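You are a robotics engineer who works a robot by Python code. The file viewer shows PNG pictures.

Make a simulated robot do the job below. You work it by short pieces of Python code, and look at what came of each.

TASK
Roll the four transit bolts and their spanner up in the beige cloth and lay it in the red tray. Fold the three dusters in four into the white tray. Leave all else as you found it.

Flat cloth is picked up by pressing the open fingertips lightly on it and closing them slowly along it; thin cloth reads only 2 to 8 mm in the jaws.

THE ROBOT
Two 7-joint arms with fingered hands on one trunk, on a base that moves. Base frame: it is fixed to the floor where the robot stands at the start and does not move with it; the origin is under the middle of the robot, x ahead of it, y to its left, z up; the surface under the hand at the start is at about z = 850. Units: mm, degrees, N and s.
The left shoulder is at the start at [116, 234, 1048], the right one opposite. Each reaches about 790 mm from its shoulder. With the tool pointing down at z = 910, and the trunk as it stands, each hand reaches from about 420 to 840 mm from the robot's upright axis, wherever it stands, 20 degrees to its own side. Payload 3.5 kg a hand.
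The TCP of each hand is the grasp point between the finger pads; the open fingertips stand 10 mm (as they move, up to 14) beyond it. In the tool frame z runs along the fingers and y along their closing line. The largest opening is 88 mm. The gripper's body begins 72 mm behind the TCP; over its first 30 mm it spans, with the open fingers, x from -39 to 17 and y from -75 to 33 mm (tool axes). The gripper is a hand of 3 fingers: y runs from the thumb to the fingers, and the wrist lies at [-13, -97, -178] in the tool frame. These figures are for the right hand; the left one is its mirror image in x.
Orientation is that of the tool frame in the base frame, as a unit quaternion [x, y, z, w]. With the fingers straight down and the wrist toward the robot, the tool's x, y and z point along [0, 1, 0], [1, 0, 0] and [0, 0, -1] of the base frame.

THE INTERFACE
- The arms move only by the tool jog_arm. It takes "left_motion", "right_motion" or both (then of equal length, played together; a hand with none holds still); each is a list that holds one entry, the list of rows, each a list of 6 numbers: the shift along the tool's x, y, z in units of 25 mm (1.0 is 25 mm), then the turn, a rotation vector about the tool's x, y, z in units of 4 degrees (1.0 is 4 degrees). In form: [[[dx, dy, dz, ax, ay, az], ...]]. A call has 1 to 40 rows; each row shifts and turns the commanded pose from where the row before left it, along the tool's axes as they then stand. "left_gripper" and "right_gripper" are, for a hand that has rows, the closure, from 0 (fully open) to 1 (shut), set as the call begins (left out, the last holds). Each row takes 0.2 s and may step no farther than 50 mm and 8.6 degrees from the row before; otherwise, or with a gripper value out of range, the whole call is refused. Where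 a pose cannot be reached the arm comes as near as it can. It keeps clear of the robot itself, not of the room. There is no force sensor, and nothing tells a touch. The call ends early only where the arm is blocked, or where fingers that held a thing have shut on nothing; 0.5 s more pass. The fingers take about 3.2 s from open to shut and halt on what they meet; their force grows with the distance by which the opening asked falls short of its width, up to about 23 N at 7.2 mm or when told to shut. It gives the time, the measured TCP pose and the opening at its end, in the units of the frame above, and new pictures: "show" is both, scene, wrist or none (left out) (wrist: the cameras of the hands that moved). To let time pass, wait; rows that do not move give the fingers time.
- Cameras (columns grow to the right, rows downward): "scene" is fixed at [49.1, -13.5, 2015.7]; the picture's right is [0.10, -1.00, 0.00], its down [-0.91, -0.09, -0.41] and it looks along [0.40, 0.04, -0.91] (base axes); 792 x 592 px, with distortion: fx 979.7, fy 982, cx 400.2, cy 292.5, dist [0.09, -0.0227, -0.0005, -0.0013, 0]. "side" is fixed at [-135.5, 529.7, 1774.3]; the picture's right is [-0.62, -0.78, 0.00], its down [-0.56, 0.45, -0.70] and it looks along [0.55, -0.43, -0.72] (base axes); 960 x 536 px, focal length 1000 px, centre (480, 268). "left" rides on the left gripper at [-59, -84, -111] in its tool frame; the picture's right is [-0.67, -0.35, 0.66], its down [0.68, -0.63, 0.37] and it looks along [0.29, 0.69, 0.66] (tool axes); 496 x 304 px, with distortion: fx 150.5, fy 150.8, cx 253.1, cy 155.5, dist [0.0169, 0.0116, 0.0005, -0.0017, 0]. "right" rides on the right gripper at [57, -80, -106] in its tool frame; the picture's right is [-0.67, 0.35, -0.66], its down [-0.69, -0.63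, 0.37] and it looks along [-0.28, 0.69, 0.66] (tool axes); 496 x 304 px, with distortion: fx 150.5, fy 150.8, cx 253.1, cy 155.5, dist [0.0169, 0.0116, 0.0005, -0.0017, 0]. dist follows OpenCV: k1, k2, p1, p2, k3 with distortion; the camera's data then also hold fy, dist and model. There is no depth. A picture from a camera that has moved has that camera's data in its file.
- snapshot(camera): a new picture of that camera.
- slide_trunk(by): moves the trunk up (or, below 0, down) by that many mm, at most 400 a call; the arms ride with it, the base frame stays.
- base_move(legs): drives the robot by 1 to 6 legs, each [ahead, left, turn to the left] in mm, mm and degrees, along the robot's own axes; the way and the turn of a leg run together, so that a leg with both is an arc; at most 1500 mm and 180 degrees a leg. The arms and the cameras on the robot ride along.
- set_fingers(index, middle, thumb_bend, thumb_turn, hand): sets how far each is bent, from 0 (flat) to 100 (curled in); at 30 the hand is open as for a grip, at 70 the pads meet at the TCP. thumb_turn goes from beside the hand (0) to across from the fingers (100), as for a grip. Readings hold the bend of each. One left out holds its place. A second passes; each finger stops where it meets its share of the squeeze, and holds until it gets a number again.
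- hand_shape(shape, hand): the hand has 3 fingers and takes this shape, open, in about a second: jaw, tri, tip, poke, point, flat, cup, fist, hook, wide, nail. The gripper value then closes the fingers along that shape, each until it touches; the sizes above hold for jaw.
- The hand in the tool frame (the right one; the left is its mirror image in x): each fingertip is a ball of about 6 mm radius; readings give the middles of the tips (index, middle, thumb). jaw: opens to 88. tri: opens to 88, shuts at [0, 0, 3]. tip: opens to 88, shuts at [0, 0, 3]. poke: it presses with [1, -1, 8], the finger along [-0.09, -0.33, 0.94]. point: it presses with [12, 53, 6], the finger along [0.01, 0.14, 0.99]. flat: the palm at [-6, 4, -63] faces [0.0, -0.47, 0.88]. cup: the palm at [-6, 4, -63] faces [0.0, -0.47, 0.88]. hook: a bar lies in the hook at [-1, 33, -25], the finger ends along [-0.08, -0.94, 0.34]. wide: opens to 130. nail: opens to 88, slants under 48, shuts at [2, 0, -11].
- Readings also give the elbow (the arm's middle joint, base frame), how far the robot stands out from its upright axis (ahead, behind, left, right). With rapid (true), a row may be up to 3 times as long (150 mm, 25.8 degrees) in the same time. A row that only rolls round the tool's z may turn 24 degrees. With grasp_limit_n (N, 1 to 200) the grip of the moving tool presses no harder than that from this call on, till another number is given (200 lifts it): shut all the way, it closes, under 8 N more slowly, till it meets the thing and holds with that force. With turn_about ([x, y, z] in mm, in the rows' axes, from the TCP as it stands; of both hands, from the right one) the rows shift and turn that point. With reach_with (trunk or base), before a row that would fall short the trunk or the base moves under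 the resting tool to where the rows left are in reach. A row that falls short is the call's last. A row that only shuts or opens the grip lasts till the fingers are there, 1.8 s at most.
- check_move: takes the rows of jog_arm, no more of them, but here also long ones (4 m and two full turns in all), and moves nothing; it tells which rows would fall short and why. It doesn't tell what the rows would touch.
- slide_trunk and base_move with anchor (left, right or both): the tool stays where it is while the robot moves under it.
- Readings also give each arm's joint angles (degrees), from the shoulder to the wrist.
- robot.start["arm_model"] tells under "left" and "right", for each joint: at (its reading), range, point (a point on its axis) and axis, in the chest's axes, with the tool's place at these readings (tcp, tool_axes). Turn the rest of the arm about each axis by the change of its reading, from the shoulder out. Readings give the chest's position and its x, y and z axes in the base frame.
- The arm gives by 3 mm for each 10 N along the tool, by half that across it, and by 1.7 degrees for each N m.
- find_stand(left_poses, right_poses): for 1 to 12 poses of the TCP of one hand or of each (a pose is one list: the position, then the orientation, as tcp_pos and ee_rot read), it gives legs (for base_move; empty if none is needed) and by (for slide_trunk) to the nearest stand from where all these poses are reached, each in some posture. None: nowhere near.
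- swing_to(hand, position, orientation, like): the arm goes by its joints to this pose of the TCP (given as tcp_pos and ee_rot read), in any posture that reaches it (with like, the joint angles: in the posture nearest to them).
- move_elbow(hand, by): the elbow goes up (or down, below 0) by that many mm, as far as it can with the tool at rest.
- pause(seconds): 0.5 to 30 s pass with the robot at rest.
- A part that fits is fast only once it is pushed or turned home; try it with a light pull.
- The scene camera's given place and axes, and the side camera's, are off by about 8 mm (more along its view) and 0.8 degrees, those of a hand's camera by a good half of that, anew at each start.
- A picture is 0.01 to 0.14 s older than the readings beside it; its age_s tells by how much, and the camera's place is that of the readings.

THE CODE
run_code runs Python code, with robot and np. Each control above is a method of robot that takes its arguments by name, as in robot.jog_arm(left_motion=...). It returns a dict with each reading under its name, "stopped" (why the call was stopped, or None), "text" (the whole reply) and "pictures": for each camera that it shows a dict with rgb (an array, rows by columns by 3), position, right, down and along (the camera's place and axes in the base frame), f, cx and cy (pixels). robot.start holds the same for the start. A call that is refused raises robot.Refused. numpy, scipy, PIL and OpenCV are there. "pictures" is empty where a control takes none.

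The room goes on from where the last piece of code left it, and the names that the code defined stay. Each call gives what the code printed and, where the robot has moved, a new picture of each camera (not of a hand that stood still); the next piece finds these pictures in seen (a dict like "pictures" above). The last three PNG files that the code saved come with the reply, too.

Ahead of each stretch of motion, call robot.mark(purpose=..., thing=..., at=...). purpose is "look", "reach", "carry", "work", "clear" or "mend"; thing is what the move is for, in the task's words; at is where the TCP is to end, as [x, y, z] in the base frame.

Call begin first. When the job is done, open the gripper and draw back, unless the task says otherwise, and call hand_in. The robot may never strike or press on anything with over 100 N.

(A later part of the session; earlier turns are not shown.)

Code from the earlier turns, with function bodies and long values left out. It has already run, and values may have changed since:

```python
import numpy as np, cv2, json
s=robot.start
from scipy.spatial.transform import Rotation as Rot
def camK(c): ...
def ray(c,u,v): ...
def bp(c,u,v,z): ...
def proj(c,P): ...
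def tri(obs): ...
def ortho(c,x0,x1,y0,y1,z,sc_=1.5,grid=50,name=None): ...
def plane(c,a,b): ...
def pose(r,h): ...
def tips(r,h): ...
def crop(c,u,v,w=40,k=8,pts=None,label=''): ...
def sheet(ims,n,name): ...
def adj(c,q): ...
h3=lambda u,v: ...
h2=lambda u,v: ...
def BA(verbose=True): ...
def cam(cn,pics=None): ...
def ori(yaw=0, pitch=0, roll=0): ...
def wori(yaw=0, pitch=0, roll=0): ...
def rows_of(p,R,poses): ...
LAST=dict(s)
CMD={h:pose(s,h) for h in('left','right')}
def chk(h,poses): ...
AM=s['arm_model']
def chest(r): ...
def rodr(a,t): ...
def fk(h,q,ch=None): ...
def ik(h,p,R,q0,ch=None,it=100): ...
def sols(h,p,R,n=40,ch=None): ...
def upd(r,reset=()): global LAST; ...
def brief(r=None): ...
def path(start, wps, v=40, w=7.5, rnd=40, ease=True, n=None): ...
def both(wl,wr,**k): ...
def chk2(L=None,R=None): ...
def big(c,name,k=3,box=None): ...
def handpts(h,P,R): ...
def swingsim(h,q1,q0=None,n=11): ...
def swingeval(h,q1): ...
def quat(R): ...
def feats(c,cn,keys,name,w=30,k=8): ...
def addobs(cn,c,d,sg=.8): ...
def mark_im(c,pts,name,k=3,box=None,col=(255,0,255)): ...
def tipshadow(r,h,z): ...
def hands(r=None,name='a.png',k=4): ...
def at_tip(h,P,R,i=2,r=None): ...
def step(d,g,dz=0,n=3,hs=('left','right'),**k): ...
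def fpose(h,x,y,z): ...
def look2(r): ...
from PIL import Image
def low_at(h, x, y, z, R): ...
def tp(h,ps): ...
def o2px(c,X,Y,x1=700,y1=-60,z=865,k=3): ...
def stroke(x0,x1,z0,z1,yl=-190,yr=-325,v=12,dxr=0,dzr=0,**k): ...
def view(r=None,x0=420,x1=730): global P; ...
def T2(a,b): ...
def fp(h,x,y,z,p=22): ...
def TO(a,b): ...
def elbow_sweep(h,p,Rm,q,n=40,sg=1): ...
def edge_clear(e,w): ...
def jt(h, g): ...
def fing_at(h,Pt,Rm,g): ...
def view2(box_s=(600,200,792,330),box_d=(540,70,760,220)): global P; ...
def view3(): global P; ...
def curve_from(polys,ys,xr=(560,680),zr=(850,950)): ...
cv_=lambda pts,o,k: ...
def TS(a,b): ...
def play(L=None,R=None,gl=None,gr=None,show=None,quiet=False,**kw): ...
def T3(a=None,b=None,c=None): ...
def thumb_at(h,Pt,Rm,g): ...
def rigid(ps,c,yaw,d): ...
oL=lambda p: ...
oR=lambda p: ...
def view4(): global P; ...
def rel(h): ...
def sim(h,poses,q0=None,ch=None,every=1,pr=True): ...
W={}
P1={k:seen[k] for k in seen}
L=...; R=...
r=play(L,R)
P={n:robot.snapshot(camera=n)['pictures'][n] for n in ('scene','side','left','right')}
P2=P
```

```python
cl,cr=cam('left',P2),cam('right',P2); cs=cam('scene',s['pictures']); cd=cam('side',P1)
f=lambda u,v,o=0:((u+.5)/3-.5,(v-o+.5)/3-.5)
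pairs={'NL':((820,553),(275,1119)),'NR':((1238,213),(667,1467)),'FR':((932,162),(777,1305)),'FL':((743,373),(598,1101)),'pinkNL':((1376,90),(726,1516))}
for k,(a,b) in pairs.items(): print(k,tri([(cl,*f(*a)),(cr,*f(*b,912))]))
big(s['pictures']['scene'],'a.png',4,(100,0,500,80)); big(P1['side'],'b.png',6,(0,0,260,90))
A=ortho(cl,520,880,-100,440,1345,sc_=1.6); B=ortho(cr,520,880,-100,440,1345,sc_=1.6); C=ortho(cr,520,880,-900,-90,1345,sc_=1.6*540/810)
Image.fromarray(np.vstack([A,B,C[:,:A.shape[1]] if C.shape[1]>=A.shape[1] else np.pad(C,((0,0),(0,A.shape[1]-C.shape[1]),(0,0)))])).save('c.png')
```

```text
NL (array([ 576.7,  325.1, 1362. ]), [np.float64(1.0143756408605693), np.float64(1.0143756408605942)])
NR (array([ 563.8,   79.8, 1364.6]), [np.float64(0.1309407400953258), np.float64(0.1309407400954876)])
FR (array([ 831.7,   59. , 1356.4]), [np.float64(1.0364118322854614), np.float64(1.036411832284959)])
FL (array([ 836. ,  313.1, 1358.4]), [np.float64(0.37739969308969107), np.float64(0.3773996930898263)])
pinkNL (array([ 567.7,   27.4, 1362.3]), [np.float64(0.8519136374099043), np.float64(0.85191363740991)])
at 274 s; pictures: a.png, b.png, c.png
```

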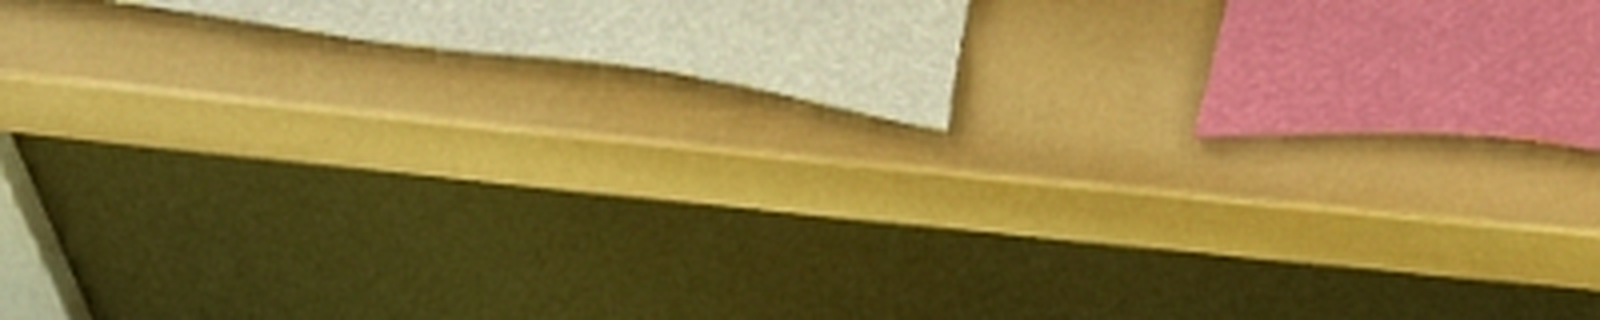

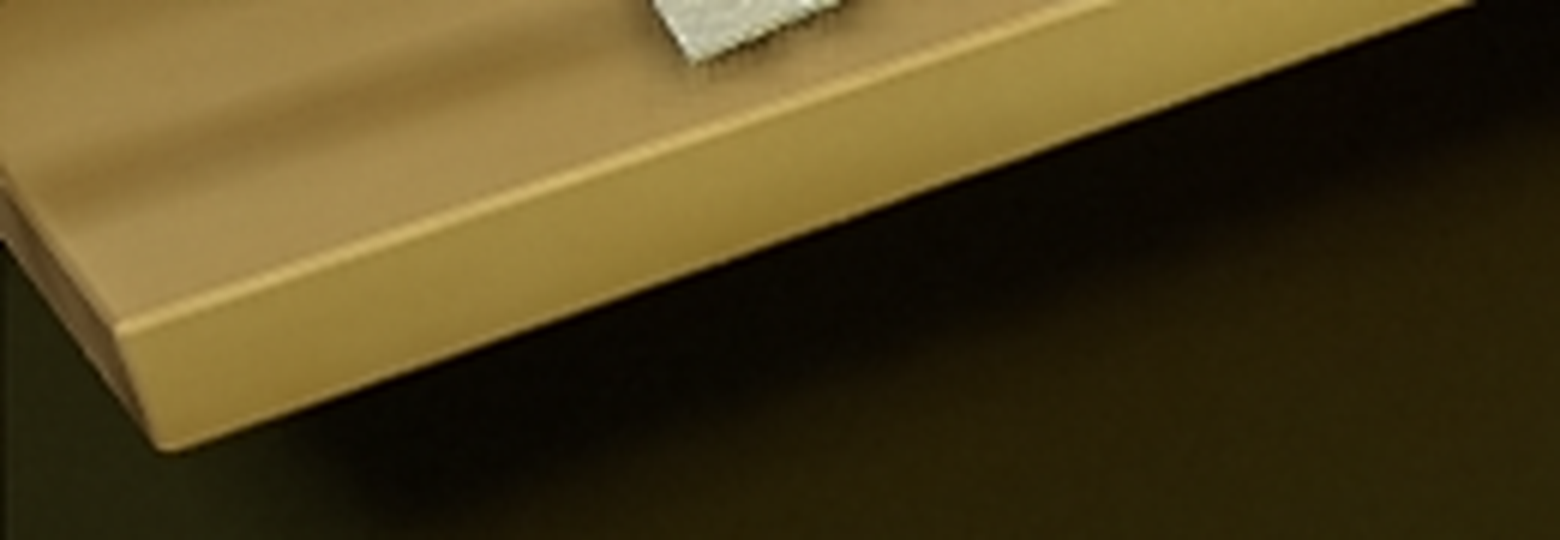

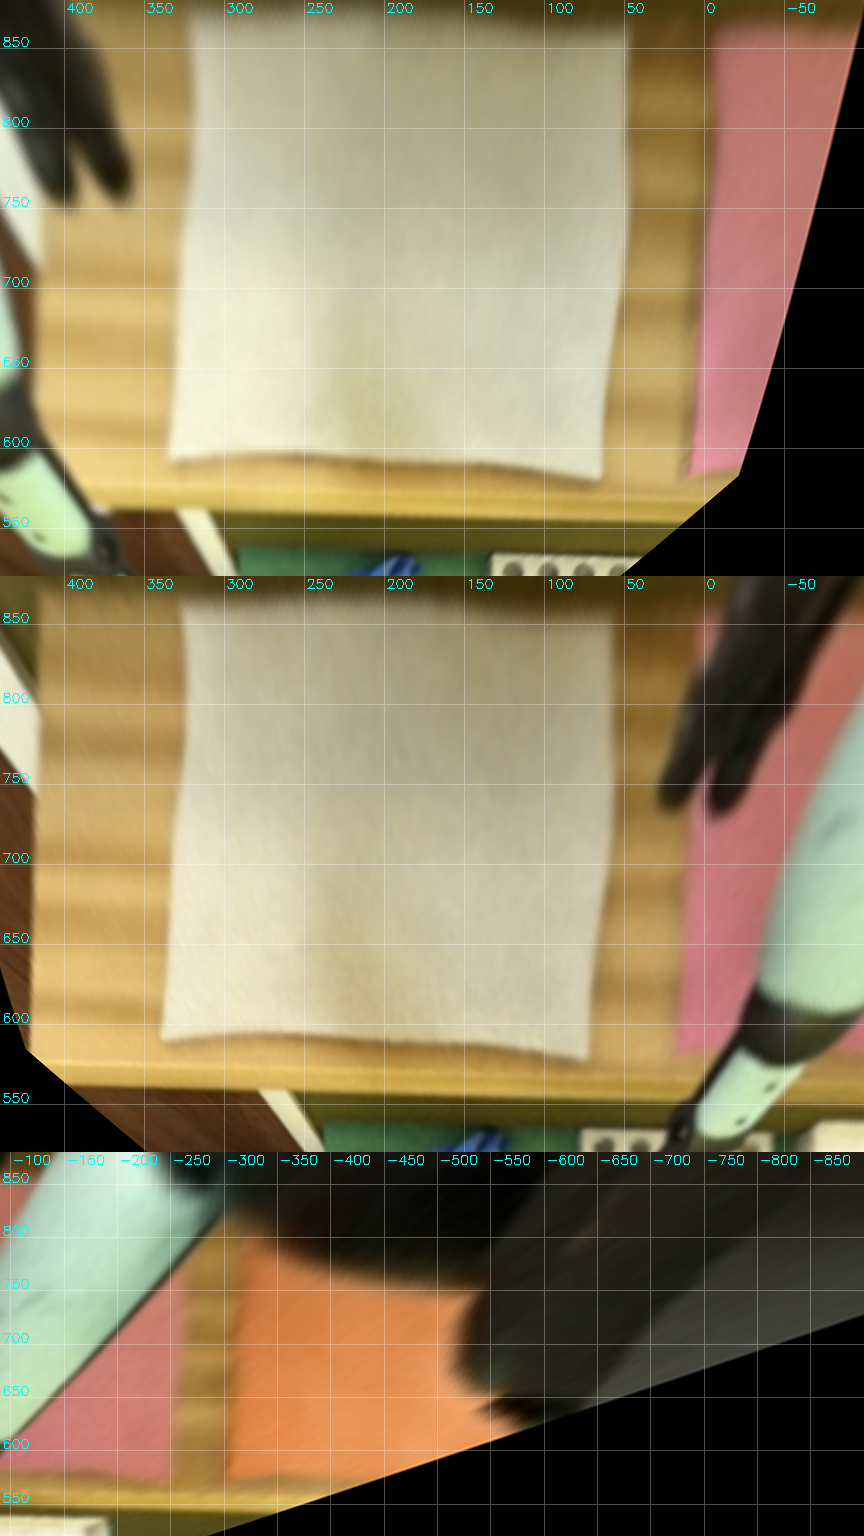

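```python
g=lambda u,v,k,u0=0,v0=0:(u0+(u+.5)/k-.5,v0+(v+.5)/k-.5)
print('NR',tri([(cl,*f(1238,213)),(cr,*f(667,1467,912)),(cs,*g(948,131,4,100))]))
print('pNL',tri([(cl,*f(1376,90)),(cr,*f(726,1516,912)),(cs,*g(1197,135,4,100))]))
print('NL',tri([(cl,*f(820,553)),(cr,*f(275,1119,912)),(cd,*g(692,66,6))]))
print('NL2',tri([(cs,*g(115,3,4,100)),(cd,*g(692,66,6))]))
for z in (1356,1360):
    print(z,'edge scene',[bp(cs,*g(u,v,4,100),z).round(1) for u,v in((0,72),(800,152),(1600,232))],'side',[bp(cd,*g(u,v,6),z).round(1) for u,v in((120,330),(1100,3))])
    print('  white',bp(cs,*g(948,131,4,100),z).round(1),bp(cd,*g(692,66,6),z).round(1))
    print('  edge L',[bp(cl,*f(u,v),z).round(1) for u,v in((800,603),(1100,345),(1480,25))])
def bpx(c,u,v,x):
    p,r=ray(c,u,v); return p+r*(x-p[0])/r[0]
for x in (560,600): print('upper',x,[bpx(cl,*f(u,v),x).round(0) for u,v in((358,0),(163,440),(497,0),(245,480))],[bpx(cr,*f(u,v,912),x).round(0) for u,v in((930,912),(1220,1400),(1062,912),(1297,1385))])
print('wall jn',[bpx(cl,*f(u,v),843).round(0) for u,v in((615,5),(525,180))])
A=ortho(cl,520,880,-100,440,1360,sc_=2); B=ortho(cr,520,880,-100,440,1360,sc_=2); C=ortho(cs,520,640,-100,440,1360,sc_=2)
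Image.fromarray(np.vstack([A,B,C])).save('c.png')
```

```text
NR (array([ 565.2,   78.4, 1362.1]), [np.float64(0.5058333590232461), np.float64(0.8277222842419232), np.float64(1.0442097545700975)])
pNL (array([ 567.6,   27.4, 1362.2]), [np.float64(0.9507641556574582), np.float64(0.753152554585706), np.float64(0.19803022118907804)])
NL (array([ 578.7,  326.5, 1359.1]), [np.float64(1.4180070347651208), np.float64(0.8345584049527588), np.float64(0.7695758858034085)])
NL2 (array([ 650.2,  292.4, 1298.3]), [np.float64(19.011812243915585), np.float64(19.011812243915735)])
1356 edge scene [array([ 564.1,  273.6, 1356. ]), array([ 560.6,  108.6, 1356. ]), array([ 555.3,  -56.1, 1356. ])] side [array([ 568.4,  406.5, 1356. ]), array([ 563.9,  275.9, 1356. ])]
  white [ 568.6   78.9 1356. ] [ 582.5  325.1 1356. ]
  edge L [array([ 564.1,  355.4, 1356. ]), array([ 563.8,  145.2, 1356. ]), array([ 566.9,    0.6, 1356. ])]
1360 edge scene [array([ 561.1,  271.8, 1360. ]), array([ 557.5,  107.8, 1360. ]), array([ 552.3,  -55.8, 1360. ])] side [array([ 561.7,  407.7, 1360. ]), array([ 557.2,  278.3, 1360. ])]
  white [ 565.5   78.4 1360. ] [ 575.6  327.1 1360. ]
  edge L [array([ 561. ,  353.2, 1360. ]), array([ 560.7,  146.9, 1360. ]), array([ 563.8,    5. , 1360. ])]
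upper 560 [array([ 560.,  254., 1617.]), array([ 560.,  389., 1617.]), array([ 560.,  233., 1599.]), array([ 560.,  395., 1598.])] [array([ 560.,  172., 1599.]), array([ 560.,   -8., 1599.]), array([ 560.,  150., 1618.]), array([ 560.,  -12., 1617.])]
upper 600 [array([ 600.,  258., 1629.]), array([ 600.,  427., 1628.]), array([ 600.,  232., 1607.]), array([ 600.,  434., 1605.])] [array([ 600.,  176., 1603.]), array([ 600.,  -47., 1603.]), array([ 600.,  148., 1627.]), array([ 600.,  -52., 1625.])]
wall jn [array([ 843.,  175., 1602.]), array([ 843.,  303., 1596.])]
at 274 s; pictures: c.png
```

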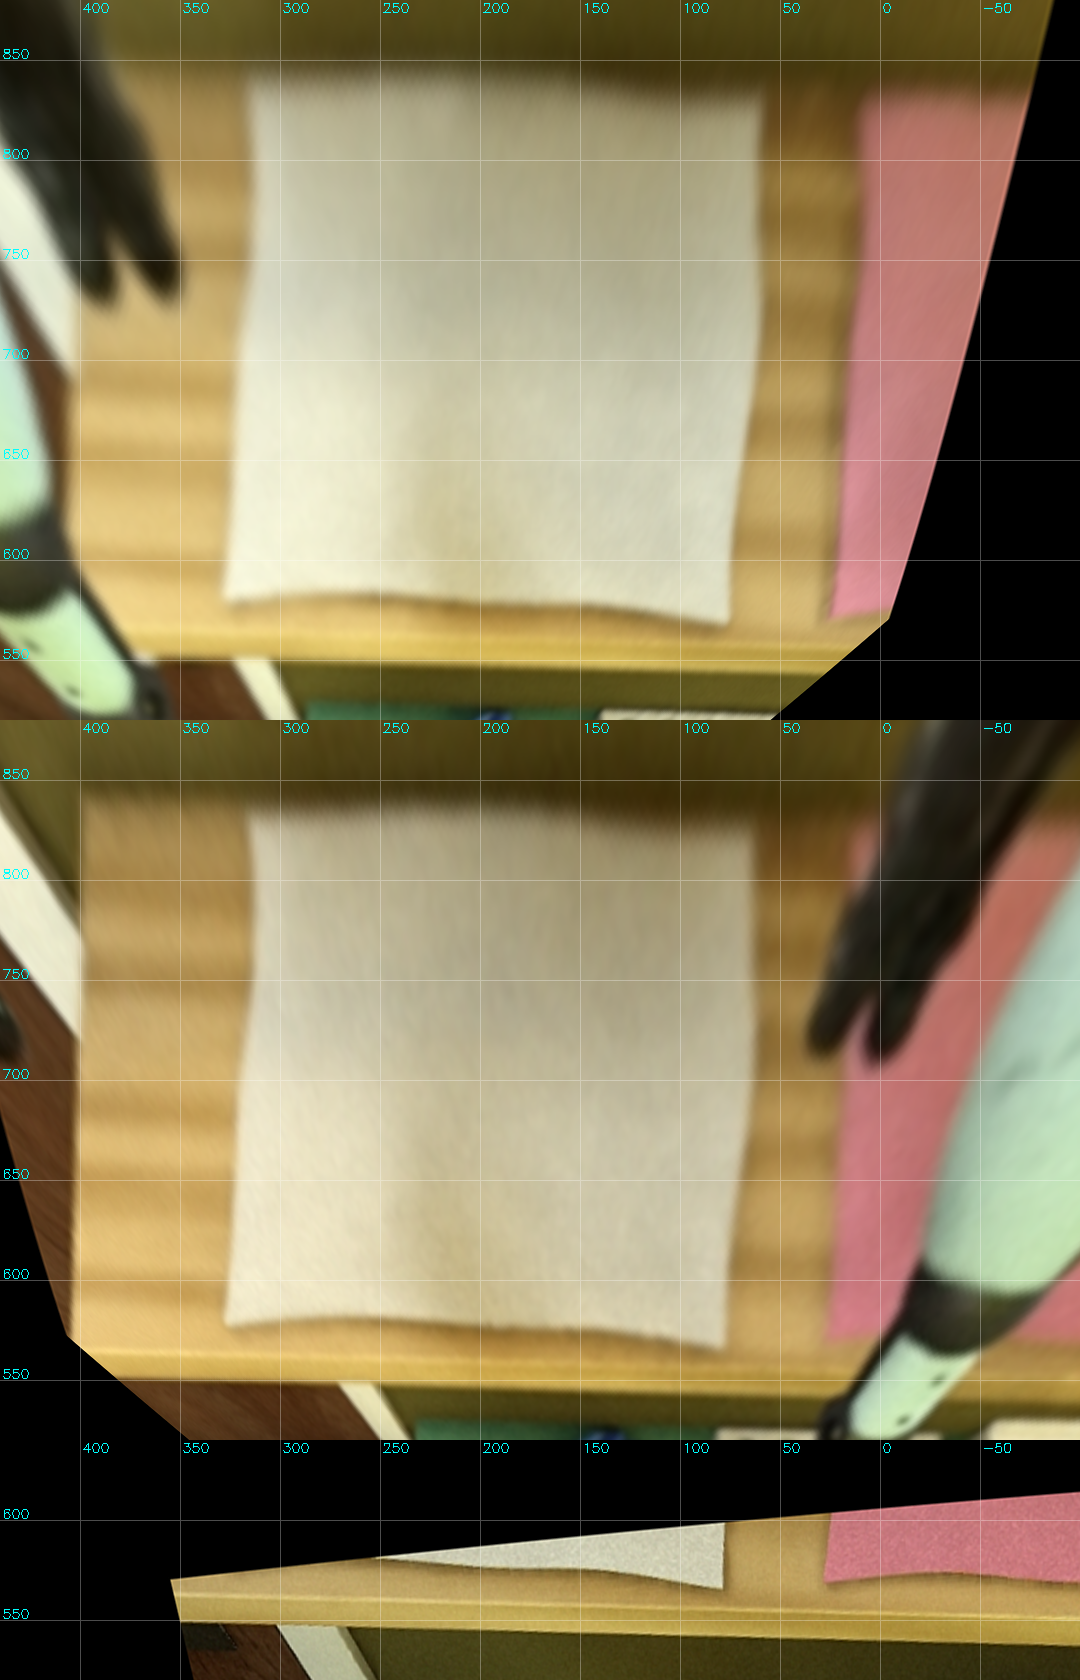

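```python
CH190=chest(LAST); BASE190=np.array(LAST['robot x, y, heading'])
chrel={190:(np.array([-12.5,1.5,1242.7]),CH190[1]),0:(np.array([56.,1.5,1043.4]),np.array([[0.9605,0,-0.2783],[0,1,0],[0.2783,0,0.9605]]).T)}
def chat(bx,by,th,t):
    u=t/190; p=chrel[0][0]*(1-u)+chrel[190][0]*u; pit=16.16*(1-u)+3.11*u
    Rz=Rot.from_euler('z',th,degrees=True).as_matrix()
    return np.array([bx,by,0])+Rz@p, Rz@Rot.from_euler('y',pit,degrees=True).as_matrix()
def og(yaw,pitch,d=0): return ori(yaw,pitch,0)@Rot.from_euler('y',d,degrees=True).as_matrix()
def margin(h,out):
    lo,hi=np.array(AM[h]['range']).T; qs=np.array([o[0] for o in out]); m=np.minimum(qs-lo,hi-qs).min(0)
    return 'e%.3f'%max(o[1] for o in out), m.round().astype(int).tolist(), 'elz',int(min(o[2][3][2] for o in out))
def fold1(h,d,Y0,xn=338,W_=215,pend=-40):
    x=xn if h=='left' else xn+W_
    return [(np.array([x,Y0,1130.]),og(90,5,d)),(np.array([x,Y0-135,975.]),og(90,10,d)),(np.array([x,Y0-60,940.]),og(90,-25,d)),(np.array([x,Y0-12,865.]),og(90,pend,d))]
for (bx,by,th,t) in [(-15,-450,0,190),(-15,-450,0,100),(-70,-450,20,190),(-70,-400,20,100),(-100,-450,35,100)]:
  ch=chat(bx,by,th,t); Rz=Rot.from_euler('z',th,degrees=True).as_matrix()
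  for h,ds in(('left',(-45,-25,0)),('right',(-25,0))):
    for d in ds:
        st=(np.array([bx,by,0])+Rz@np.array([480,110 if h=='left' else -110,1000.+t]),Rz@ori(0,12,0))
        q0=[96,68,-72,124,88,-95,112] if h=='left' else [112,60,-89,121,88,-88,119]
        o=sim(h,[st]+path(st,fold1(h,d,-280),v=70,w=15),q0=q0,ch=ch,pr=False)
        print((bx,by,th,t),h,d,margin(h,o),o[-1][0].round().astype(int))
```

```text
(-15, -450, 0, 190) left -45 ('e0.948', [0, 0, 0, 7, 0, 48, 0], 'elz', 1312) [ 128  -23 -147  134  164   59  149]
(-15, -450, 0, 190) left -25 ('e0.783', [0, 0, 0, 12, 0, 47, 0], 'elz', 1308) [ 104   29 -147  129  164   55   79]
(-15, -450, 0, 190) left 0 ('e0.176', [15, 14, 0, 19, 0, 46, 0], 'elz', 1336) [ 108   35 -147  113   99  -17  172]
(-15, -450, 0, 190) right -25 ('e0.295', [59, 2, 2, 11, 15, 77, 55], 'elz', 1171) [  93  -21 -145   21  147  -47  -35]
(-15, -450, 0, 190) right 0 ('e0.489', [59, 8, 11, 0, 4, 77, 55], 'elz', 1183) [  94  -15 -136   21  160  -61  -27]
(-15, -450, 0, 100) left -45 ('e1.088', [0, 0, 0, 0, 0, 44, 0], 'elz', 1255) [ 154  -23 -147  144  164   55  160]
(-15, -450, 0, 100) left -25 ('e0.709', [0, 11, 0, 0, 0, 43, 0], 'elz', 1255) [ 141   13 -147  144  164   45  113]
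(-15, -450, 0, 100) left 0 ('e0.271', [0, 27, 0, 13, 0, 42, 0], 'elz', 1255) [ 130   48 -147  130  105  -26  172]
(-15, -450, 0, 100) right -25 ('e0.074', [51, 3, 56, 10, 57, 71, 50], 'elz', 1107) [101 -20 -91  12 107 -75 -29]
(-15, -450, 0, 100) right 0 ('e0.304', [51, 6, 46, 1, 24, 71, 50], 'elz', 1109) [ 102  -17 -101    8  140  -87  -20]
(-70, -450, 20, 190) left -45 ('e0.128', [68, 0, 66, 18, 73, 0, 0], 'elz', 949) [ 14   5 -37 104  21 -95 170]
(-70, -450, 20, 190) left -25 ('e0.427', [6, 0, 0, 21, 1, 49, 0], 'elz', 1332) [ 118    0 -147   94  119   -2  172]
(-70, -450, 20, 190) left 0 ('e0.073', [31, 2, 3, 22, 0, 45, 0], 'elz', 1307) [ 109   10 -143   82  154  -30  125]
(-70, -450, 20, 190) right -25 ('e0.147', [59, 19, 51, 2, 58, 77, 55], 'elz', 1160) [ 80   4 -96  24  99 -62 -26]
(-70, -450, 20, 190) right 0 ('e0.360', [59, 29, 50, 3, 28, 77, 55], 'elz', 1172) [ 81   8 -97  24 123 -72 -19]
(-70, -400, 20, 100) left -45 ('e0.757', [0, 0, 0, 13, 0, 46, 0], 'elz', 1255) [ 162  -23 -147  118  164   26  162]
(-70, -400, 20, 100) left -25 ('e0.235', [0, 1, 0, 15, 0, 44, 0], 'elz', 1255) [ 149   -6 -147  113  164    8  140]
(-70, -400, 20, 100) left 0 ('e0.274', [13, 8, 17, 15, 0, 41, 0], 'elz', 1255) [ 127   19 -130   98  140  -39  151]
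(-70, -400, 20, 100) right -25 ('e0.001', [51, 51, 54, 15, 55, 71, 50], 'elz', 1142) [ 95  28 -93  61 101 -78  -5]
(-70, -400, 20, 100) right 0 ('e0.031', [51, 31, 59, 10, 23, 68, 50], 'elz', 1111) [ 94   8 -88  12 129 -96 -19]
(-100, -450, 35, 100) left -45 ('e0.536', [0, 0, 0, 15, 0, 49, 0], 'elz', 1255) [ 154  -23 -147  102  164   19  150]
(-100, -450, 35, 100) left -25 ('e0.107', [0, 0, 6, 15, 3, 45, 0], 'elz', 1255) [ 139   -2 -141   93  133  -10  160]
(-100, -450, 35, 100) left 0 ('e0.140', [24, 0, 32, 15, 0, 36, 0], 'elz', 1147) [ 99  14 -91  73 121 -83 156]
(-100, -450, 35, 100) right -25 ('e0.001', [51, 54, 54, 15, 56, 71, 50], 'elz', 1147) [ 91  42 -93  64 101 -78  -2]
(-100, -450, 35, 100) right 0 ('e0.001', [51, 47, 60, 15, 18, 67, 50], 'elz', 1113) [ 90  24 -87  17 130 -97 -15]
at 274 s; pictures: none, as the robot has not moved
```

```python
def fold1D(h,d,Y0,xn=338,W_=215,p0=40,p1=42):
    # M variant: cloth-frame yaw +90, open edge on the right at Y0, fold on the left
    x=xn if h=='left' else xn+W_
    return [(np.array([x,Y0,1130.]),og(90,p0,d)),(np.array([x,Y0+135,975.]),og(90,p0,d)),(np.array([x,Y0+60,940.]),og(90,p1,d)),(np.array([x,Y0+12,865.]),og(90,p1,d))]
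for (bx,by,th,t) in [(-15,-450,0,190),(-100,-450,0,190),(-100,-350,0,100),(-100,-450,20,190),(-100,-450,20,100),(-150,-400,10,100)]:
  ch=chat(bx,by,th,t); Rz=Rot.from_euler('z',th,degrees=True).as_matrix()
  for h,ds in(('left',(-70,-55,-40)),('right',(-30,0))):
    for d in ds:
        st=(np.array([bx,by,0])+Rz@np.array([480,110 if h=='left' else -110,1000.+t]),Rz@ori(0,12,0))
        q0=[96,68,-72,124,88,-95,112] if h=='left' else [112,60,-89,121,88,-88,119]
        o=sim(h,[st]+path(st,fold1D(h,d,-280),v=70,w=15),q0=q0,ch=ch,pr=False)
        print((bx,by,th,t),h,d,margin(h,o),o[-1][0].round().astype(int))
```

```text
(-15, -450, 0, 190) left -70 ('e0.204', [45, 18, 64, 0, 65, 0, 0], 'elz', 950) [-20  -5 -28  89 -99 -78 172]
(-15, -450, 0, 190) left -55 ('e0.128', [59, 25, 62, 1, 75, 0, 0], 'elz', 940) [  -7    2  -42   90  -63 -110  172]
(-15, -450, 0, 190) left -40 ('e1.062', [0, 0, 0, 10, 7, 40, 0], 'elz', 1347) [ 149  -23 -147  106  157  -41  172]
(-15, -450, 0, 190) right -30 ('e0.146', [59, 1, 58, 0, 77, 77, 55], 'elz', 1071) [ 56 -10 -35  19 -46  39  24]
(-15, -450, 0, 190) right 0 ('e0.317', [56, 7, 16, 4, 77, 77, 55], 'elz', 1107) [ 70  -8 -96   6  -2  61  44]
(-100, -450, 0, 190) left -70 ('e0.160', [64, 22, 66, 6, 75, 0, 0], 'elz', 938) [ -1  -1 -30  78 -83 -86 172]
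(-100, -450, 0, 190) left -55 ('e0.040', [70, 24, 64, 9, 75, 0, 0], 'elz', 942) [   8    1  -39   78  -55 -109  172]
(-100, -450, 0, 190) left -40 ('e1.228', [0, 0, 0, 14, 15, 39, 0], 'elz', 1313) [ 128  -23 -147   91  142  -59  172]
(-100, -450, 0, 190) right -30 ('e0.385', [59, 6, 3, 4, 67, 77, 55], 'elz', 1094) [  71  -10 -144    6   81   38   13]
(-100, -450, 0, 190) right 0 ('e0.716', [59, 15, 57, 2, 2, 77, 55], 'elz', 1092) [ 63  -3 -62  21 162 -48 -96]
(-100, -350, 0, 100) left -70 ('e0.126', [58, 25, 65, 4, 70, 0, 0], 'elz', 846) [  18    2  -54   91  -52 -122  172]
(-100, -350, 0, 100) left -55 ('e0.977', [0, 0, 0, 9, 8, 38, 0], 'elz', 1255) [ 170  -23 -147  103  156  -47  172]
(-100, -350, 0, 100) left -40 ('e0.699', [0, 0, 0, 12, 4, 37, 0], 'elz', 1255) [ 159  -23 -147   96  159  -63  172]
(-100, -350, 0, 100) right -30 ('e0.001', [51, 37, 47, 15, 73, 71, 50], 'elz', 1052) [ 80  20 -94  42  29  39  14]
(-100, -350, 0, 100) right 0 ('e0.225', [51, 20, 60, 2, 1, 71, 50], 'elz', 1047) [ 79   4 -46   6 163 -79 -84]
(-100, -450, 20, 190) left -70 ('e0.177', [71, 17, 67, 13, 75, 15, 0], 'elz', 948) [ 11  -6 -43  63 -81 -82 172]
(-100, -450, 20, 190) left -55 ('e0.001', [70, 13, 64, 15, 75, 0, 0], 'elz', 963) [ 19 -10 -47  59 -61 -99 172]
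(-100, -450, 20, 190) left -40 ('e0.092', [66, 11, 62, 18, 75, 0, 0], 'elz', 982) [  29  -12  -53   55  -31 -120  172]
(-100, -450, 20, 190) right -30 ('e0.086', [59, 26, 58, 0, 77, 77, 55], 'elz', 1082) [ 62   6 -84   3  20  51  12]
(-100, -450, 20, 190) right 0 ('e0.281', [56, 29, 13, 3, 77, 77, 55], 'elz', 1105) [ 65  11 -81   5 -10  65  43]
(-100, -450, 20, 100) left -70 ('e0.017', [62, 32, 68, 7, 70, 0, 0], 'elz', 863) [  30    9  -65   91  -43 -113  172]
(-100, -450, 20, 100) left -55 ('e0.121', [57, 25, 65, 10, 70, 0, 0], 'elz', 876) [  36    5  -66   90  -20 -133  172]
(-100, -450, 20, 100) left -40 ('e0.691', [0, 0, 0, 13, 23, 38, 0], 'elz', 1255) [ 156  -23 -147   90  139  -60  172]
(-100, -450, 20, 100) right -30 ('e0.001', [51, 53, 60, 15, 73, 71, 50], 'elz', 993) [ 58  35 -57  66   4  11  28]
(-100, -450, 20, 100) right 0 ('e0.033', [51, 35, 60, 9, 5, 71, 50], 'elz', 1032) [ 71  18 -39  16 159 -72 -84]
(-150, -400, 10, 100) left -70 ('e0.032', [61, 26, 67, 9, 70, 0, 0], 'elz', 863) [  29    3  -56   83  -46 -113  172]
(-150, -400, 10, 100) left -55 ('e0.971', [0, 0, 0, 12, 23, 40, 0], 'elz', 1255) [ 156  -23 -147   90  137  -55  172]
(-150, -400, 10, 100) left -40 ('e0.801', [0, 0, 0, 14, 16, 38, 0], 'elz', 1243) [ 143  -23 -147   82  142  -73  172]
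(-150, -400, 10, 100) right -30 ('e0.046', [51, 27, 32, 0, 73, 71, 50], 'elz', 1020) [  78    6 -114    2   36   57   26]
(-150, -400, 10, 100) right 0 ('e0.360', [51, 35, 60, 15, 0, 71, 50], 'elz', 1030) [ 73  16 -51  23 164 -64 -83]
at 274 s; pictures: none, as the robot has not moved
```

```python
def foldU(h,d,psi,M,pend=-38,p0=10,p1=10):
    es=np.array([np.cos(np.radians(psi)),-np.sin(np.radians(psi)),0]); et=np.array([np.sin(np.radians(psi)),np.cos(np.radians(psi)),0])
    o=np.array([M[0],M[1],850.])+62*es+(18 if h=='right' else 237)*et; Z=np.array([0,0,1.])
    return [(o+10*es+280*Z,og(-psi,p0,d)),(o-135*es+125*Z,og(-psi,p1,d)),(o-60*es+90*Z,og(-psi,-20,d)),(o-12*es+15*Z,og(-psi,pend,d))]
for (bx,by,th,t) in [(-100,-150,0,190),(-100,-100,0,190),(-60,-50,0,190),(-100,-100,-15,190),(-100,-100,0,100),(-100,-50,-25,190)]:
  ch=chat(bx,by,th,t); Rz=Rot.from_euler('z',th,degrees=True).as_matrix()
  for psi in (45,55):
   for h,ds in(('left',(0,)),('right',(0,25))):
    for d in ds:
        st=(np.array([bx,by,0])+Rz@np.array([480,110 if h=='left' else -110,1000.+t]),Rz@ori(0,12,0))
        q0=[96,68,-72,124,88,-95,112] if h=='left' else [112,60,-89,121,88,-88,119]
        o=sim(h,[st]+path(st,foldU(h,d,psi,(324,-320)),v=70,w=15),q0=q0,ch=ch,pr=False)
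        print((bx,by,th,t),psi,h,d,margin(h,o),o[-1][0].round().astype(int))
```

```text
(-100, -150, 0, 190) 45 left 0 ('e0.439', [71, 15, 64, 4, 48, 65, 55], 'elz', 1162) [ 81  -8 -83   6 112 -72   3]
(-100, -150, 0, 190) 45 right 0 ('e0.128', [25, 17, 0, 21, 14, 53, 0], 'elz', 1303) [ 102   33 -146   81  150  -34   81]
(-100, -150, 0, 190) 45 right 25 ('e0.001', [59, 54, 0, 9, 77, 6, 0], 'elz', 1015) [ 100   43 -147   95   70   -4  153]
(-100, -150, 0, 190) 55 left 0 ('e0.580', [71, 15, 58, 8, 39, 65, 55], 'elz', 1162) [ 82  -8 -89  10 116 -68  -4]
(-100, -150, 0, 190) 55 right 0 ('e0.036', [28, 21, 0, 21, 22, 51, 0], 'elz', 1304) [ 101   37 -144   84  142  -34   96]
(-100, -150, 0, 190) 55 right 25 ('e0.080', [59, 35, 10, 13, 74, 0, 0], 'elz', 975) [  95   50 -137  100   61  -17  170]
(-100, -100, 0, 190) 45 left 0 ('e0.546', [71, 13, 64, 5, 49, 65, 55], 'elz', 1161) [ 81 -10 -83   7 111 -71   8]
(-100, -100, 0, 190) 45 right 0 ('e0.167', [32, 34, 0, 20, 14, 55, 0], 'elz', 1301) [ 100   40 -147   80  150  -35   75]
(-100, -100, 0, 190) 45 right 25 ('e0.001', [59, 68, 0, 5, 34, 21, 0], 'elz', 1061) [  98   50 -146   93  130   -5   86]
(-100, -100, 0, 190) 55 left 0 ('e0.667', [71, 19, 55, 9, 45, 65, 55], 'elz', 1169) [ 83  -4 -91  25 110 -62   8]
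(-100, -100, 0, 190) 55 right 0 ('e0.146', [32, 31, 0, 21, 19, 52, 0], 'elz', 1305) [ 100   42 -146   83  145  -34   87]
(-100, -100, 0, 190) 55 right 25 ('e0.002', [59, 50, 1, 10, 77, 0, 0], 'elz', 999) [  98   52 -146   98   55   -7  170]
(-60, -50, 0, 190) 45 left 0 ('e0.492', [71, 9, 68, 2, 53, 65, 55], 'elz', 1161) [ 80  -9 -76  21  96 -72  22]
(-60, -50, 0, 190) 45 right 0 ('e0.217', [52, 31, 22, 5, 65, 0, 0], 'elz', 972) [  26   11   14   89   69 -150  100]
(-60, -50, 0, 190) 45 right 25 ('e0.094', [52, 1, 50, 0, 77, 27, 11], 'elz', 956) [  52  -21   81  100   14 -122   42]
(-60, -50, 0, 190) 55 left 0 ('e0.618', [71, 5, 73, 4, 58, 65, 55], 'elz', 1172) [ 83 -18 -58   6  78 -65   3]
(-60, -50, 0, 190) 55 right 0 ('e0.262', [33, 43, 0, 14, 59, 51, 0], 'elz', 1228) [ 68  68 -95  93 105 -65 112]
(-60, -50, 0, 190) 55 right 25 ('e0.013', [59, 58, 25, 0, 77, 4, 0], 'elz', 1011) [  81   73 -122  104   74  -23  138]
(-100, -100, -15, 190) 45 left 0 ('e0.297', [71, 25, 64, 4, 48, 65, 55], 'elz', 1160) [ 79   2 -83   6 116 -76  10]
(-100, -100, -15, 190) 45 right 0 ('e0.015', [28, 16, 0, 22, 0, 59, 0], 'elz', 1260) [  98   19 -143   57  164  -50   68]
(-100, -100, -15, 190) 45 right 25 ('e0.237', [59, 49, 0, 17, 77, 41, 0], 'elz', 1121) [ 102   26 -147   81   44   11  172]
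(-100, -100, -15, 190) 55 left 0 ('e0.452', [71, 26, 58, 1, 47, 65, 55], 'elz', 1167) [ 79   8 -89  22 115 -71  10]
(-100, -100, -15, 190) 55 right 0 ('e0.001', [36, 29, 10, 22, 56, 49, 0], 'elz', 1132) [ 63  31 -66  62  99 -94 110]
(-100, -100, -15, 190) 55 right 25 ('e0.001', [59, 51, 0, 22, 7, 18, 0], 'elz', 1055) [ 100   30 -145   81  157  -10   75]
(-100, -100, 0, 100) 45 left 0 ('e0.327', [64, 14, 71, 4, 50, 59, 49], 'elz', 1113) [ 97  -9 -76   6 114 -86  13]
(-100, -100, 0, 100) 45 right 0 ('e0.053', [9, 41, 0, 8, 27, 46, 0], 'elz', 1285) [ 121   54 -146   99  137  -42   90]
(-100, -100, 0, 100) 45 right 25 ('e0.251', [51, 59, 55, 0, 69, 0, 0], 'elz', 919) [ 42  72 -41 112  95 -79 128]
(-100, -100, 0, 100) 55 left 0 ('e0.467', [62, 16, 63, 2, 41, 59, 49], 'elz', 1106) [ 98  -3 -84  21 116 -79  11]
(-100, -100, 0, 100) 55 right 0 ('e0.001', [10, 42, 0, 15, 34, 43, 0], 'elz', 1278) [ 119   60 -142  102  130  -45  105]
(-100, -100, 0, 100) 55 right 25 ('e0.418', [9, 1, 3, 0, 66, 0, 0], 'elz', 860) [  44  -18   46  116   55 -163  107]
(-100, -50, -25, 190) 45 left 0 ('e0.254', [71, 39, 57, 21, 44, 65, 55], 'elz', 1168) [ 78  16 -90  23 120 -75  23]
(-100, -50, -25, 190) 45 right 0 ('e0.000', [59, 33, 41, 22, 45, 61, 8], 'elz', 1162) [ 78  10 -87  24 119 -83  72]
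(-100, -50, -25, 190) 45 right 25 ('e0.001', [59, 52, 20, 22, 33, 69, 4], 'elz', 1201) [  81   29 -107   56  131  -45   77]
(-100, -50, -25, 190) 55 left 0 ('e0.388', [71, 36, 60, 19, 49, 65, 55], 'elz', 1167) [ 78  13 -87  21 115 -72  13]
(-100, -50, -25, 190) 55 right 0 ('e0.001', [59, 38, 39, 22, 57, 59, 3], 'elz', 1152) [ 73  15 -74  34 107 -88  88]
(-100, -50, -25, 190) 55 right 25 ('e0.320', [55, 43, 0, 22, 77, 47, 0], 'elz', 1150) [ 101   20 -147   73   47   14  172]
at 274 s; pictures: none, as the robot has not moved
```

```python
def emu(poses,ch):
    p0,R0_=chest(LAST); return [(p0+R0_@ch[1].T@(p-ch[0]),R0_@ch[1].T@Rm) for p,Rm in poses]
def seqs(psi,M,dR=0,dL=0):
    Lp=foldU('left',dL,psi,M); Rp=foldU('right',dR,psi,M)
    a=90-psi; et=np.array([np.cos(np.radians(a)),np.sin(np.radians(a)),0]); Z=np.array([0,0,1.]); M3=np.array([M[0],M[1],850.])
    R2=[(M3-60*et+60*Z,og(a,30)),(M3+5*et+2*Z,og(a,65)),(M3-90*et+60*Z,og(a,45)),(M3+20*et+125*Z,og(a,0)),(M3+118*et+18*Z,og(a,-38))]
    return Lp,Rp,R2
import time
t0=time.time()
for (bx,by,th,t,psi) in [(-70,30,-40,0,55),(-70,-30,-40,0,55),(-70,-80,-35,0,55),(-70,30,-45,0,70),(-70,-30,-45,0,70),(-70,30,-50,0,90),(-70,-30,-55,0,90),(-70,0,-45,-60,80)]:
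    ch=chat(bx,by,th,t); Rz=Rot.from_euler('z',th,degrees=True).as_matrix()
    Lp,Rp,R2=seqs(psi,(324,-320))
    st=lambda y:(np.array([bx,by,0])+Rz@np.array([520,y,1150.+t]),Rz@ori(0,30,0))
    Lx=emu([st(110)]+Lp+[(Lp[-1][0]+[0,120,120],Lp[-1][1])],ch); Rx=emu([st(-110)]+Rp+R2,ch)
    print((bx,by,th,t,psi),chk2(Lx,Rx)[:520].replace('; with reach_with the robot looks for a place from which the rows are in reach',''))
print(time.time()-t0)
```

```text
(-70, 30, -40, 0, 55) every row is in reach
(-70, -30, -40, 0, 55) right hand would fall short: row 10 (row 10: the arm would meet the robot's body; short by 12.0 mm and 3.0 degrees; no clear posture reaches the last pose from here; it does with the base 100.0 mm ahead and 0.0 to the left; it does with the tool turned by [14.0, -4.0, 3.0] degrees about the base axes)
(-70, -80, -35, 0, 55) right hand would fall short: row 10 (row 10: the arm would meet the robot's body; short by 7.0 mm and 2.0 degrees; another posture of the arm reaches the last pose)
(-70, 30, -45, 0, 70) right hand would fall short: row 10 (row 10: the arm is stretched; short by 29.0 mm and 8.0 degrees; no clear posture reaches the last pose from here; it does with the base 71.0 mm ahead and 71.0 to the left; it does with the tool turned by [26.0, -13.0, 6.0] degrees about the base axes)
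(-70, -30, -45, 0, 70) right hand would fall short: row 10 (row 10: the arm would meet the robot's body; short by 38.0 mm and 10.0 degrees; no clear posture reaches the last pose from here; it does with the base 71.0 mm ahead and 71.0 to the left; it does with the tool turned by [26.0, -13.0, 6.0] degrees about the base axes)
(-70, 30, -50, 0, 90) left hand would fall short: row 5, 6 (row 5: the arm is stretched; short by 40.0 mm and 8.0 degrees; another posture of the arm reaches the last pose)
right hand would fall short: row 3, 4, 10 (row 3: the arm would meet the robot's body; short by 84.0 mm and 0.0 degrees; no clear posture reaches the last pose from here; it does with the base 200.0 mm ahead and 0.0 to the left; with reach_with the robot looks for a place from which the row
(-70, -30, -55, 0, 90) right hand would fall short: row 2, 3, 4, 5, 10 (row 2: the arm would meet the robot's body; short by 17.0 mm and 3.0 degrees; no clear posture reaches the last pose from here; it does with the base 141.0 mm ahead and 141.0 to the left)
(-70, 0, -45, -60, 80) right hand would fall short: row 3, 8, 10 (row 3: the arm would meet the robot's body; short by 7.0 mm and 0.0 degrees; no clear posture reaches the last pose from here; it does with the base 71.0 mm ahead and 71.0 to the left; it does with the tool turned by [23.0, -17.0, 7.0] degrees about the base axes)
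7.015685319900513
at 277 s; pictures: scene, side
```

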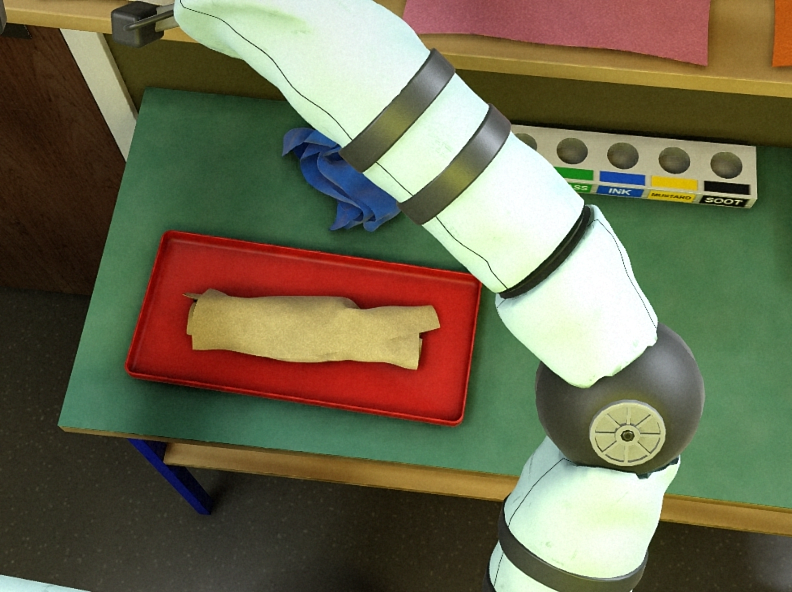

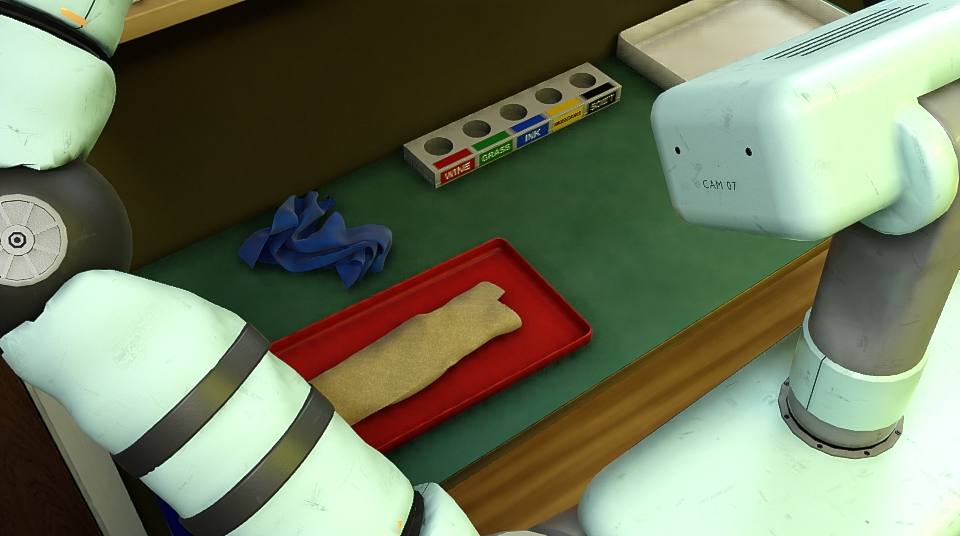

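```python
robot.mark(purpose="reach",thing="the white duster's near corners",at=[577,202,1352])
FT={'left':np.array([622,305,1378.]),'right':np.array([613,99,1378.])}
Rm=ori(-2.5,30,0)
L,R=both([fing_at('left',FT['left']+[-8,0,35],Rm,0),fing_at('left',FT['left'],Rm,0)],[fing_at('right',FT['right']+[-8,0,35],Rm,0),fing_at('right',FT['right'],Rm,0)],v=30)
print(chk2(L,R)); r=play(L,R)
for h in ('left','right'): print(tips(r,h).round(1), r[h+'_bend'])
def viewH(name='c.png'):
    global P
    P={n:robot.snapshot(camera=n)['pictures'][n] for n in ('scene','side','left','right')}
    Image.fromarray(np.hstack([mark_im(P['left'],None,None,3,(166,0,496,304)),mark_im(P['right'],None,None,3,(0,0,330,304))])).save(name)
viewH()
```

```text
every row is in reach
t 278.8 stopped None base [-12.8, 153.2, 0.0] chest [-25.2, 155.4, 1242.7]
  left [ 573.9  305.  1357.6] err [-2.9  0.   1.4] 0.2 w 80.9 q [103, 63, -63, 100, 80, -86, 87] el [257.0, 558.0, 1373.0]
  right [ 565.4  104.  1358.3] err [-2.6  1.   2.1] 0.3 w 81.1 q [123, 49, -85, 94, 84, -88, 107] el [265.0, -161.0, 1441.0]
[[ 617.8  297.8 1381.3]
 [ 619.5  312.3 1379.5]
 [ 531.1  306.8 1331.2]] [30.0, 30.0, 34.0, 97.0]
[[ 609.9  106.6 1380.8]
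 [ 610.    93.  1381.5]
 [ 522.6  104.8 1332.3]] [31.0, 30.0, 34.0, 97.0]
at 279 s; pictures: scene, right, left, side, c.png
```

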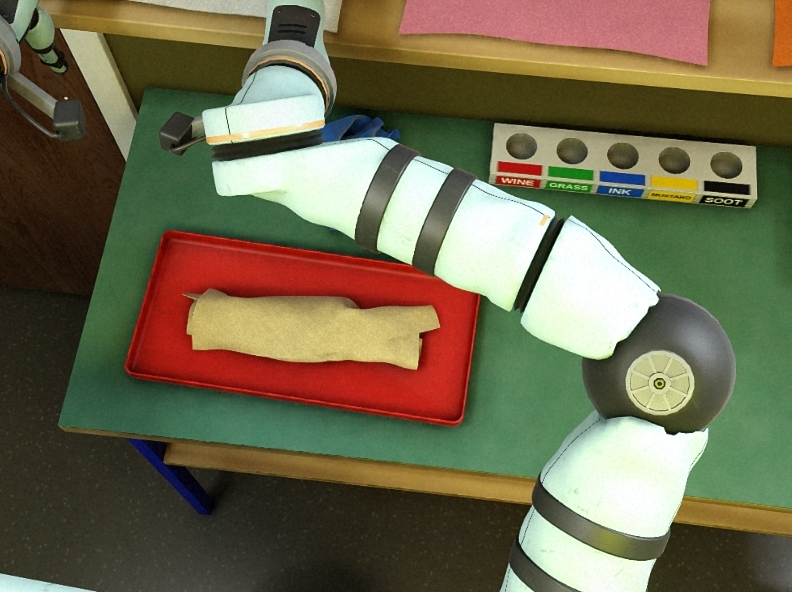

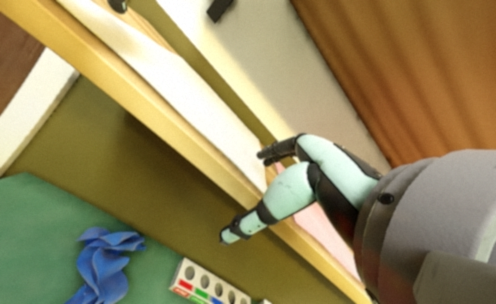

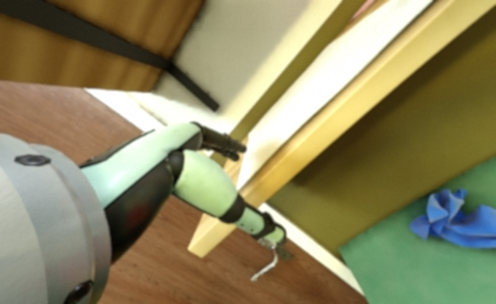

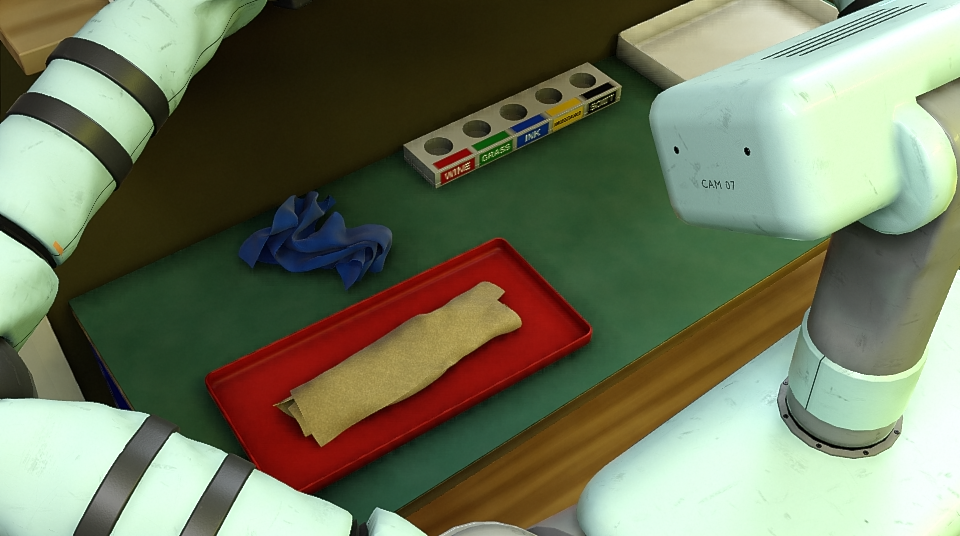

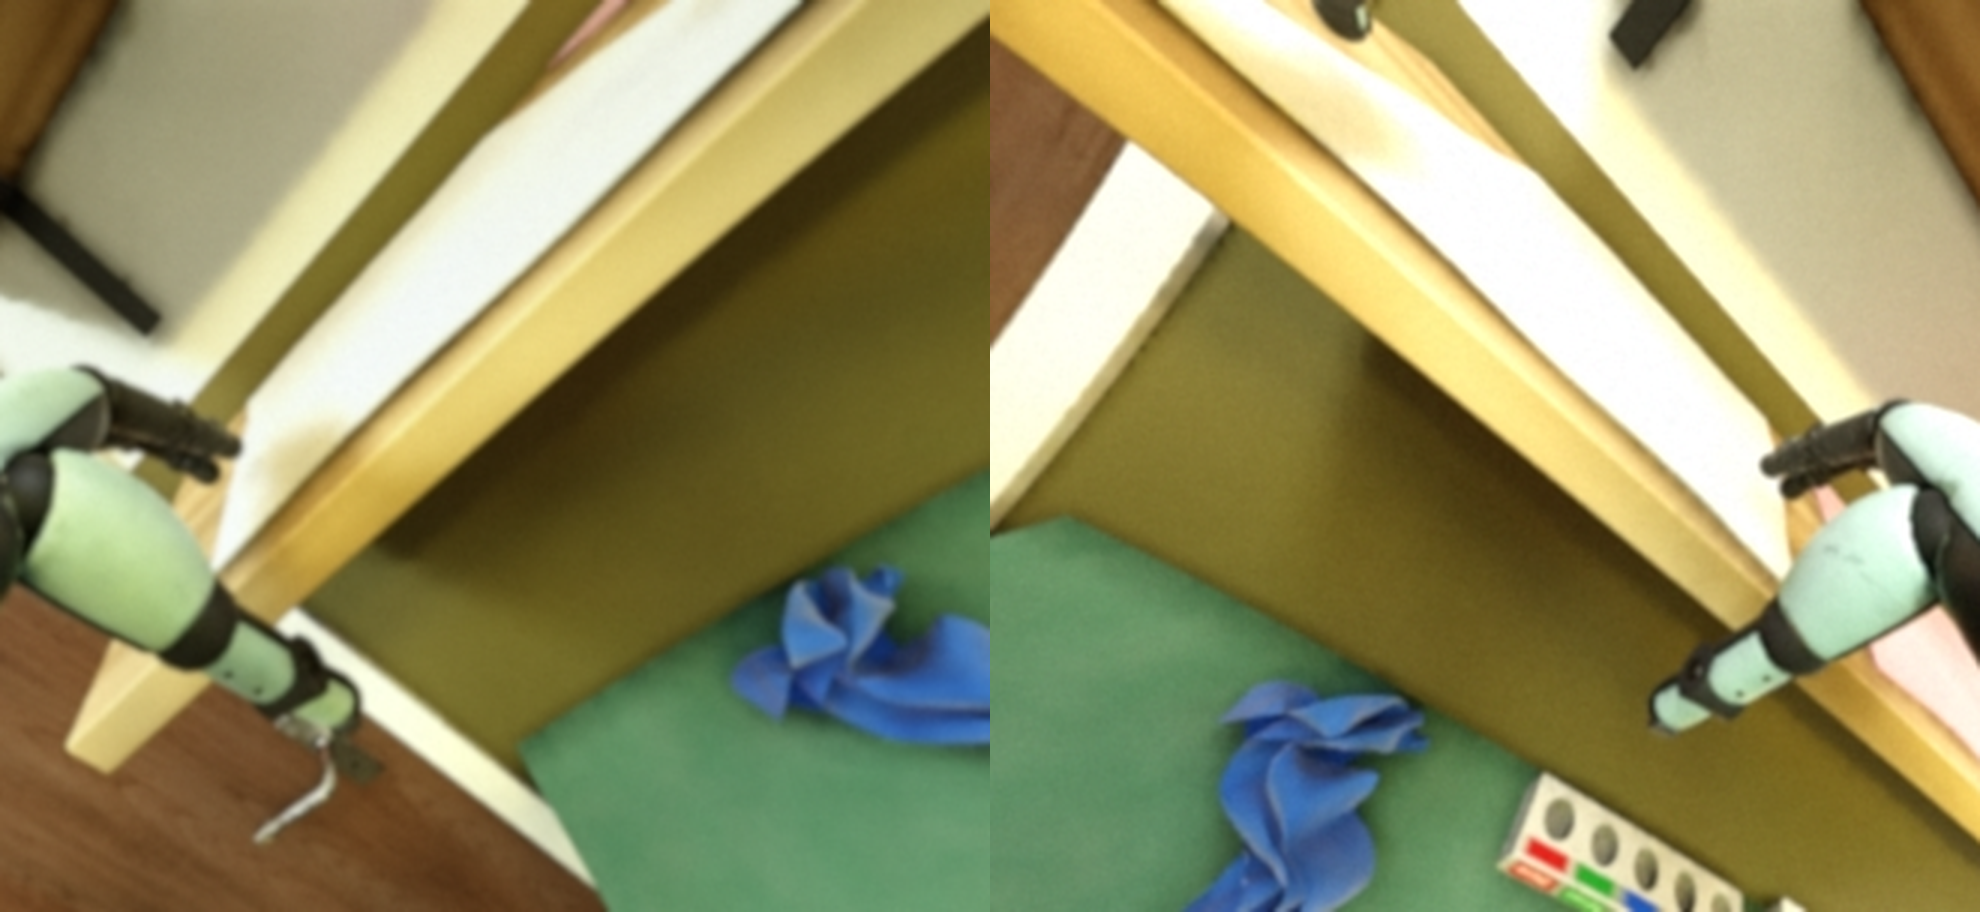

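```python
cl2,cr2=cam('left',P),cam('right',P)
def edge_x(y): return 554.5+0.023*y
for c_,pts in((cl2,[(166+400/3,440/3),(166+700/3,170/3)]),(cr2,[(260/3,175/3),(610/3,462/3)])):
    for u,v in pts:
        X=bpx(c_,u,v,559); X=bpx(c_,u,v,edge_x(X[1])); print(X.round(1))
print('NL',tri([(cl,*f(820,553)),(cr,*f(275,1119,912)),(cl2,166+214/3,570/3)]))
print('FR',tri([(cl,*f(932,162)),(cl2,166+490/3,133/3),(cr2,(1762-990)/3,412/3)]))
print('FL',tri([(cl,*f(743,373)),(cl2,166+250/3,405/3),(cr2,(1535-990)/3,172/3)]))
for h in('left','right'): CMD[h]=(CMD[h][0]+[-2.8,0.4,1.6],CMD[h][1])
```

```text
[ 560.3  250.7 1357.8]
[ 558.4  169.2 1356.2]
[ 560.4  255.6 1352.4]
[ 558.2  161.5 1354.9]
NL (array([ 575.6,  323.5, 1363.5]), [np.float64(1.2850539632120672), np.float64(1.224323851282132), np.float64(1.3739862908206686)])
FR (array([ 808.4,   69.2, 1366.2]), [np.float64(2.5037712717456024), np.float64(4.041452642231446), np.float64(3.810279600533462)])
FL (array([ 831.8,  313.3, 1360. ]), [np.float64(0.8561747723606175), np.float64(1.8189190623587574), np.float64(1.6535692748495565)])
at 279 s; pictures: none, as the robot has not moved
```

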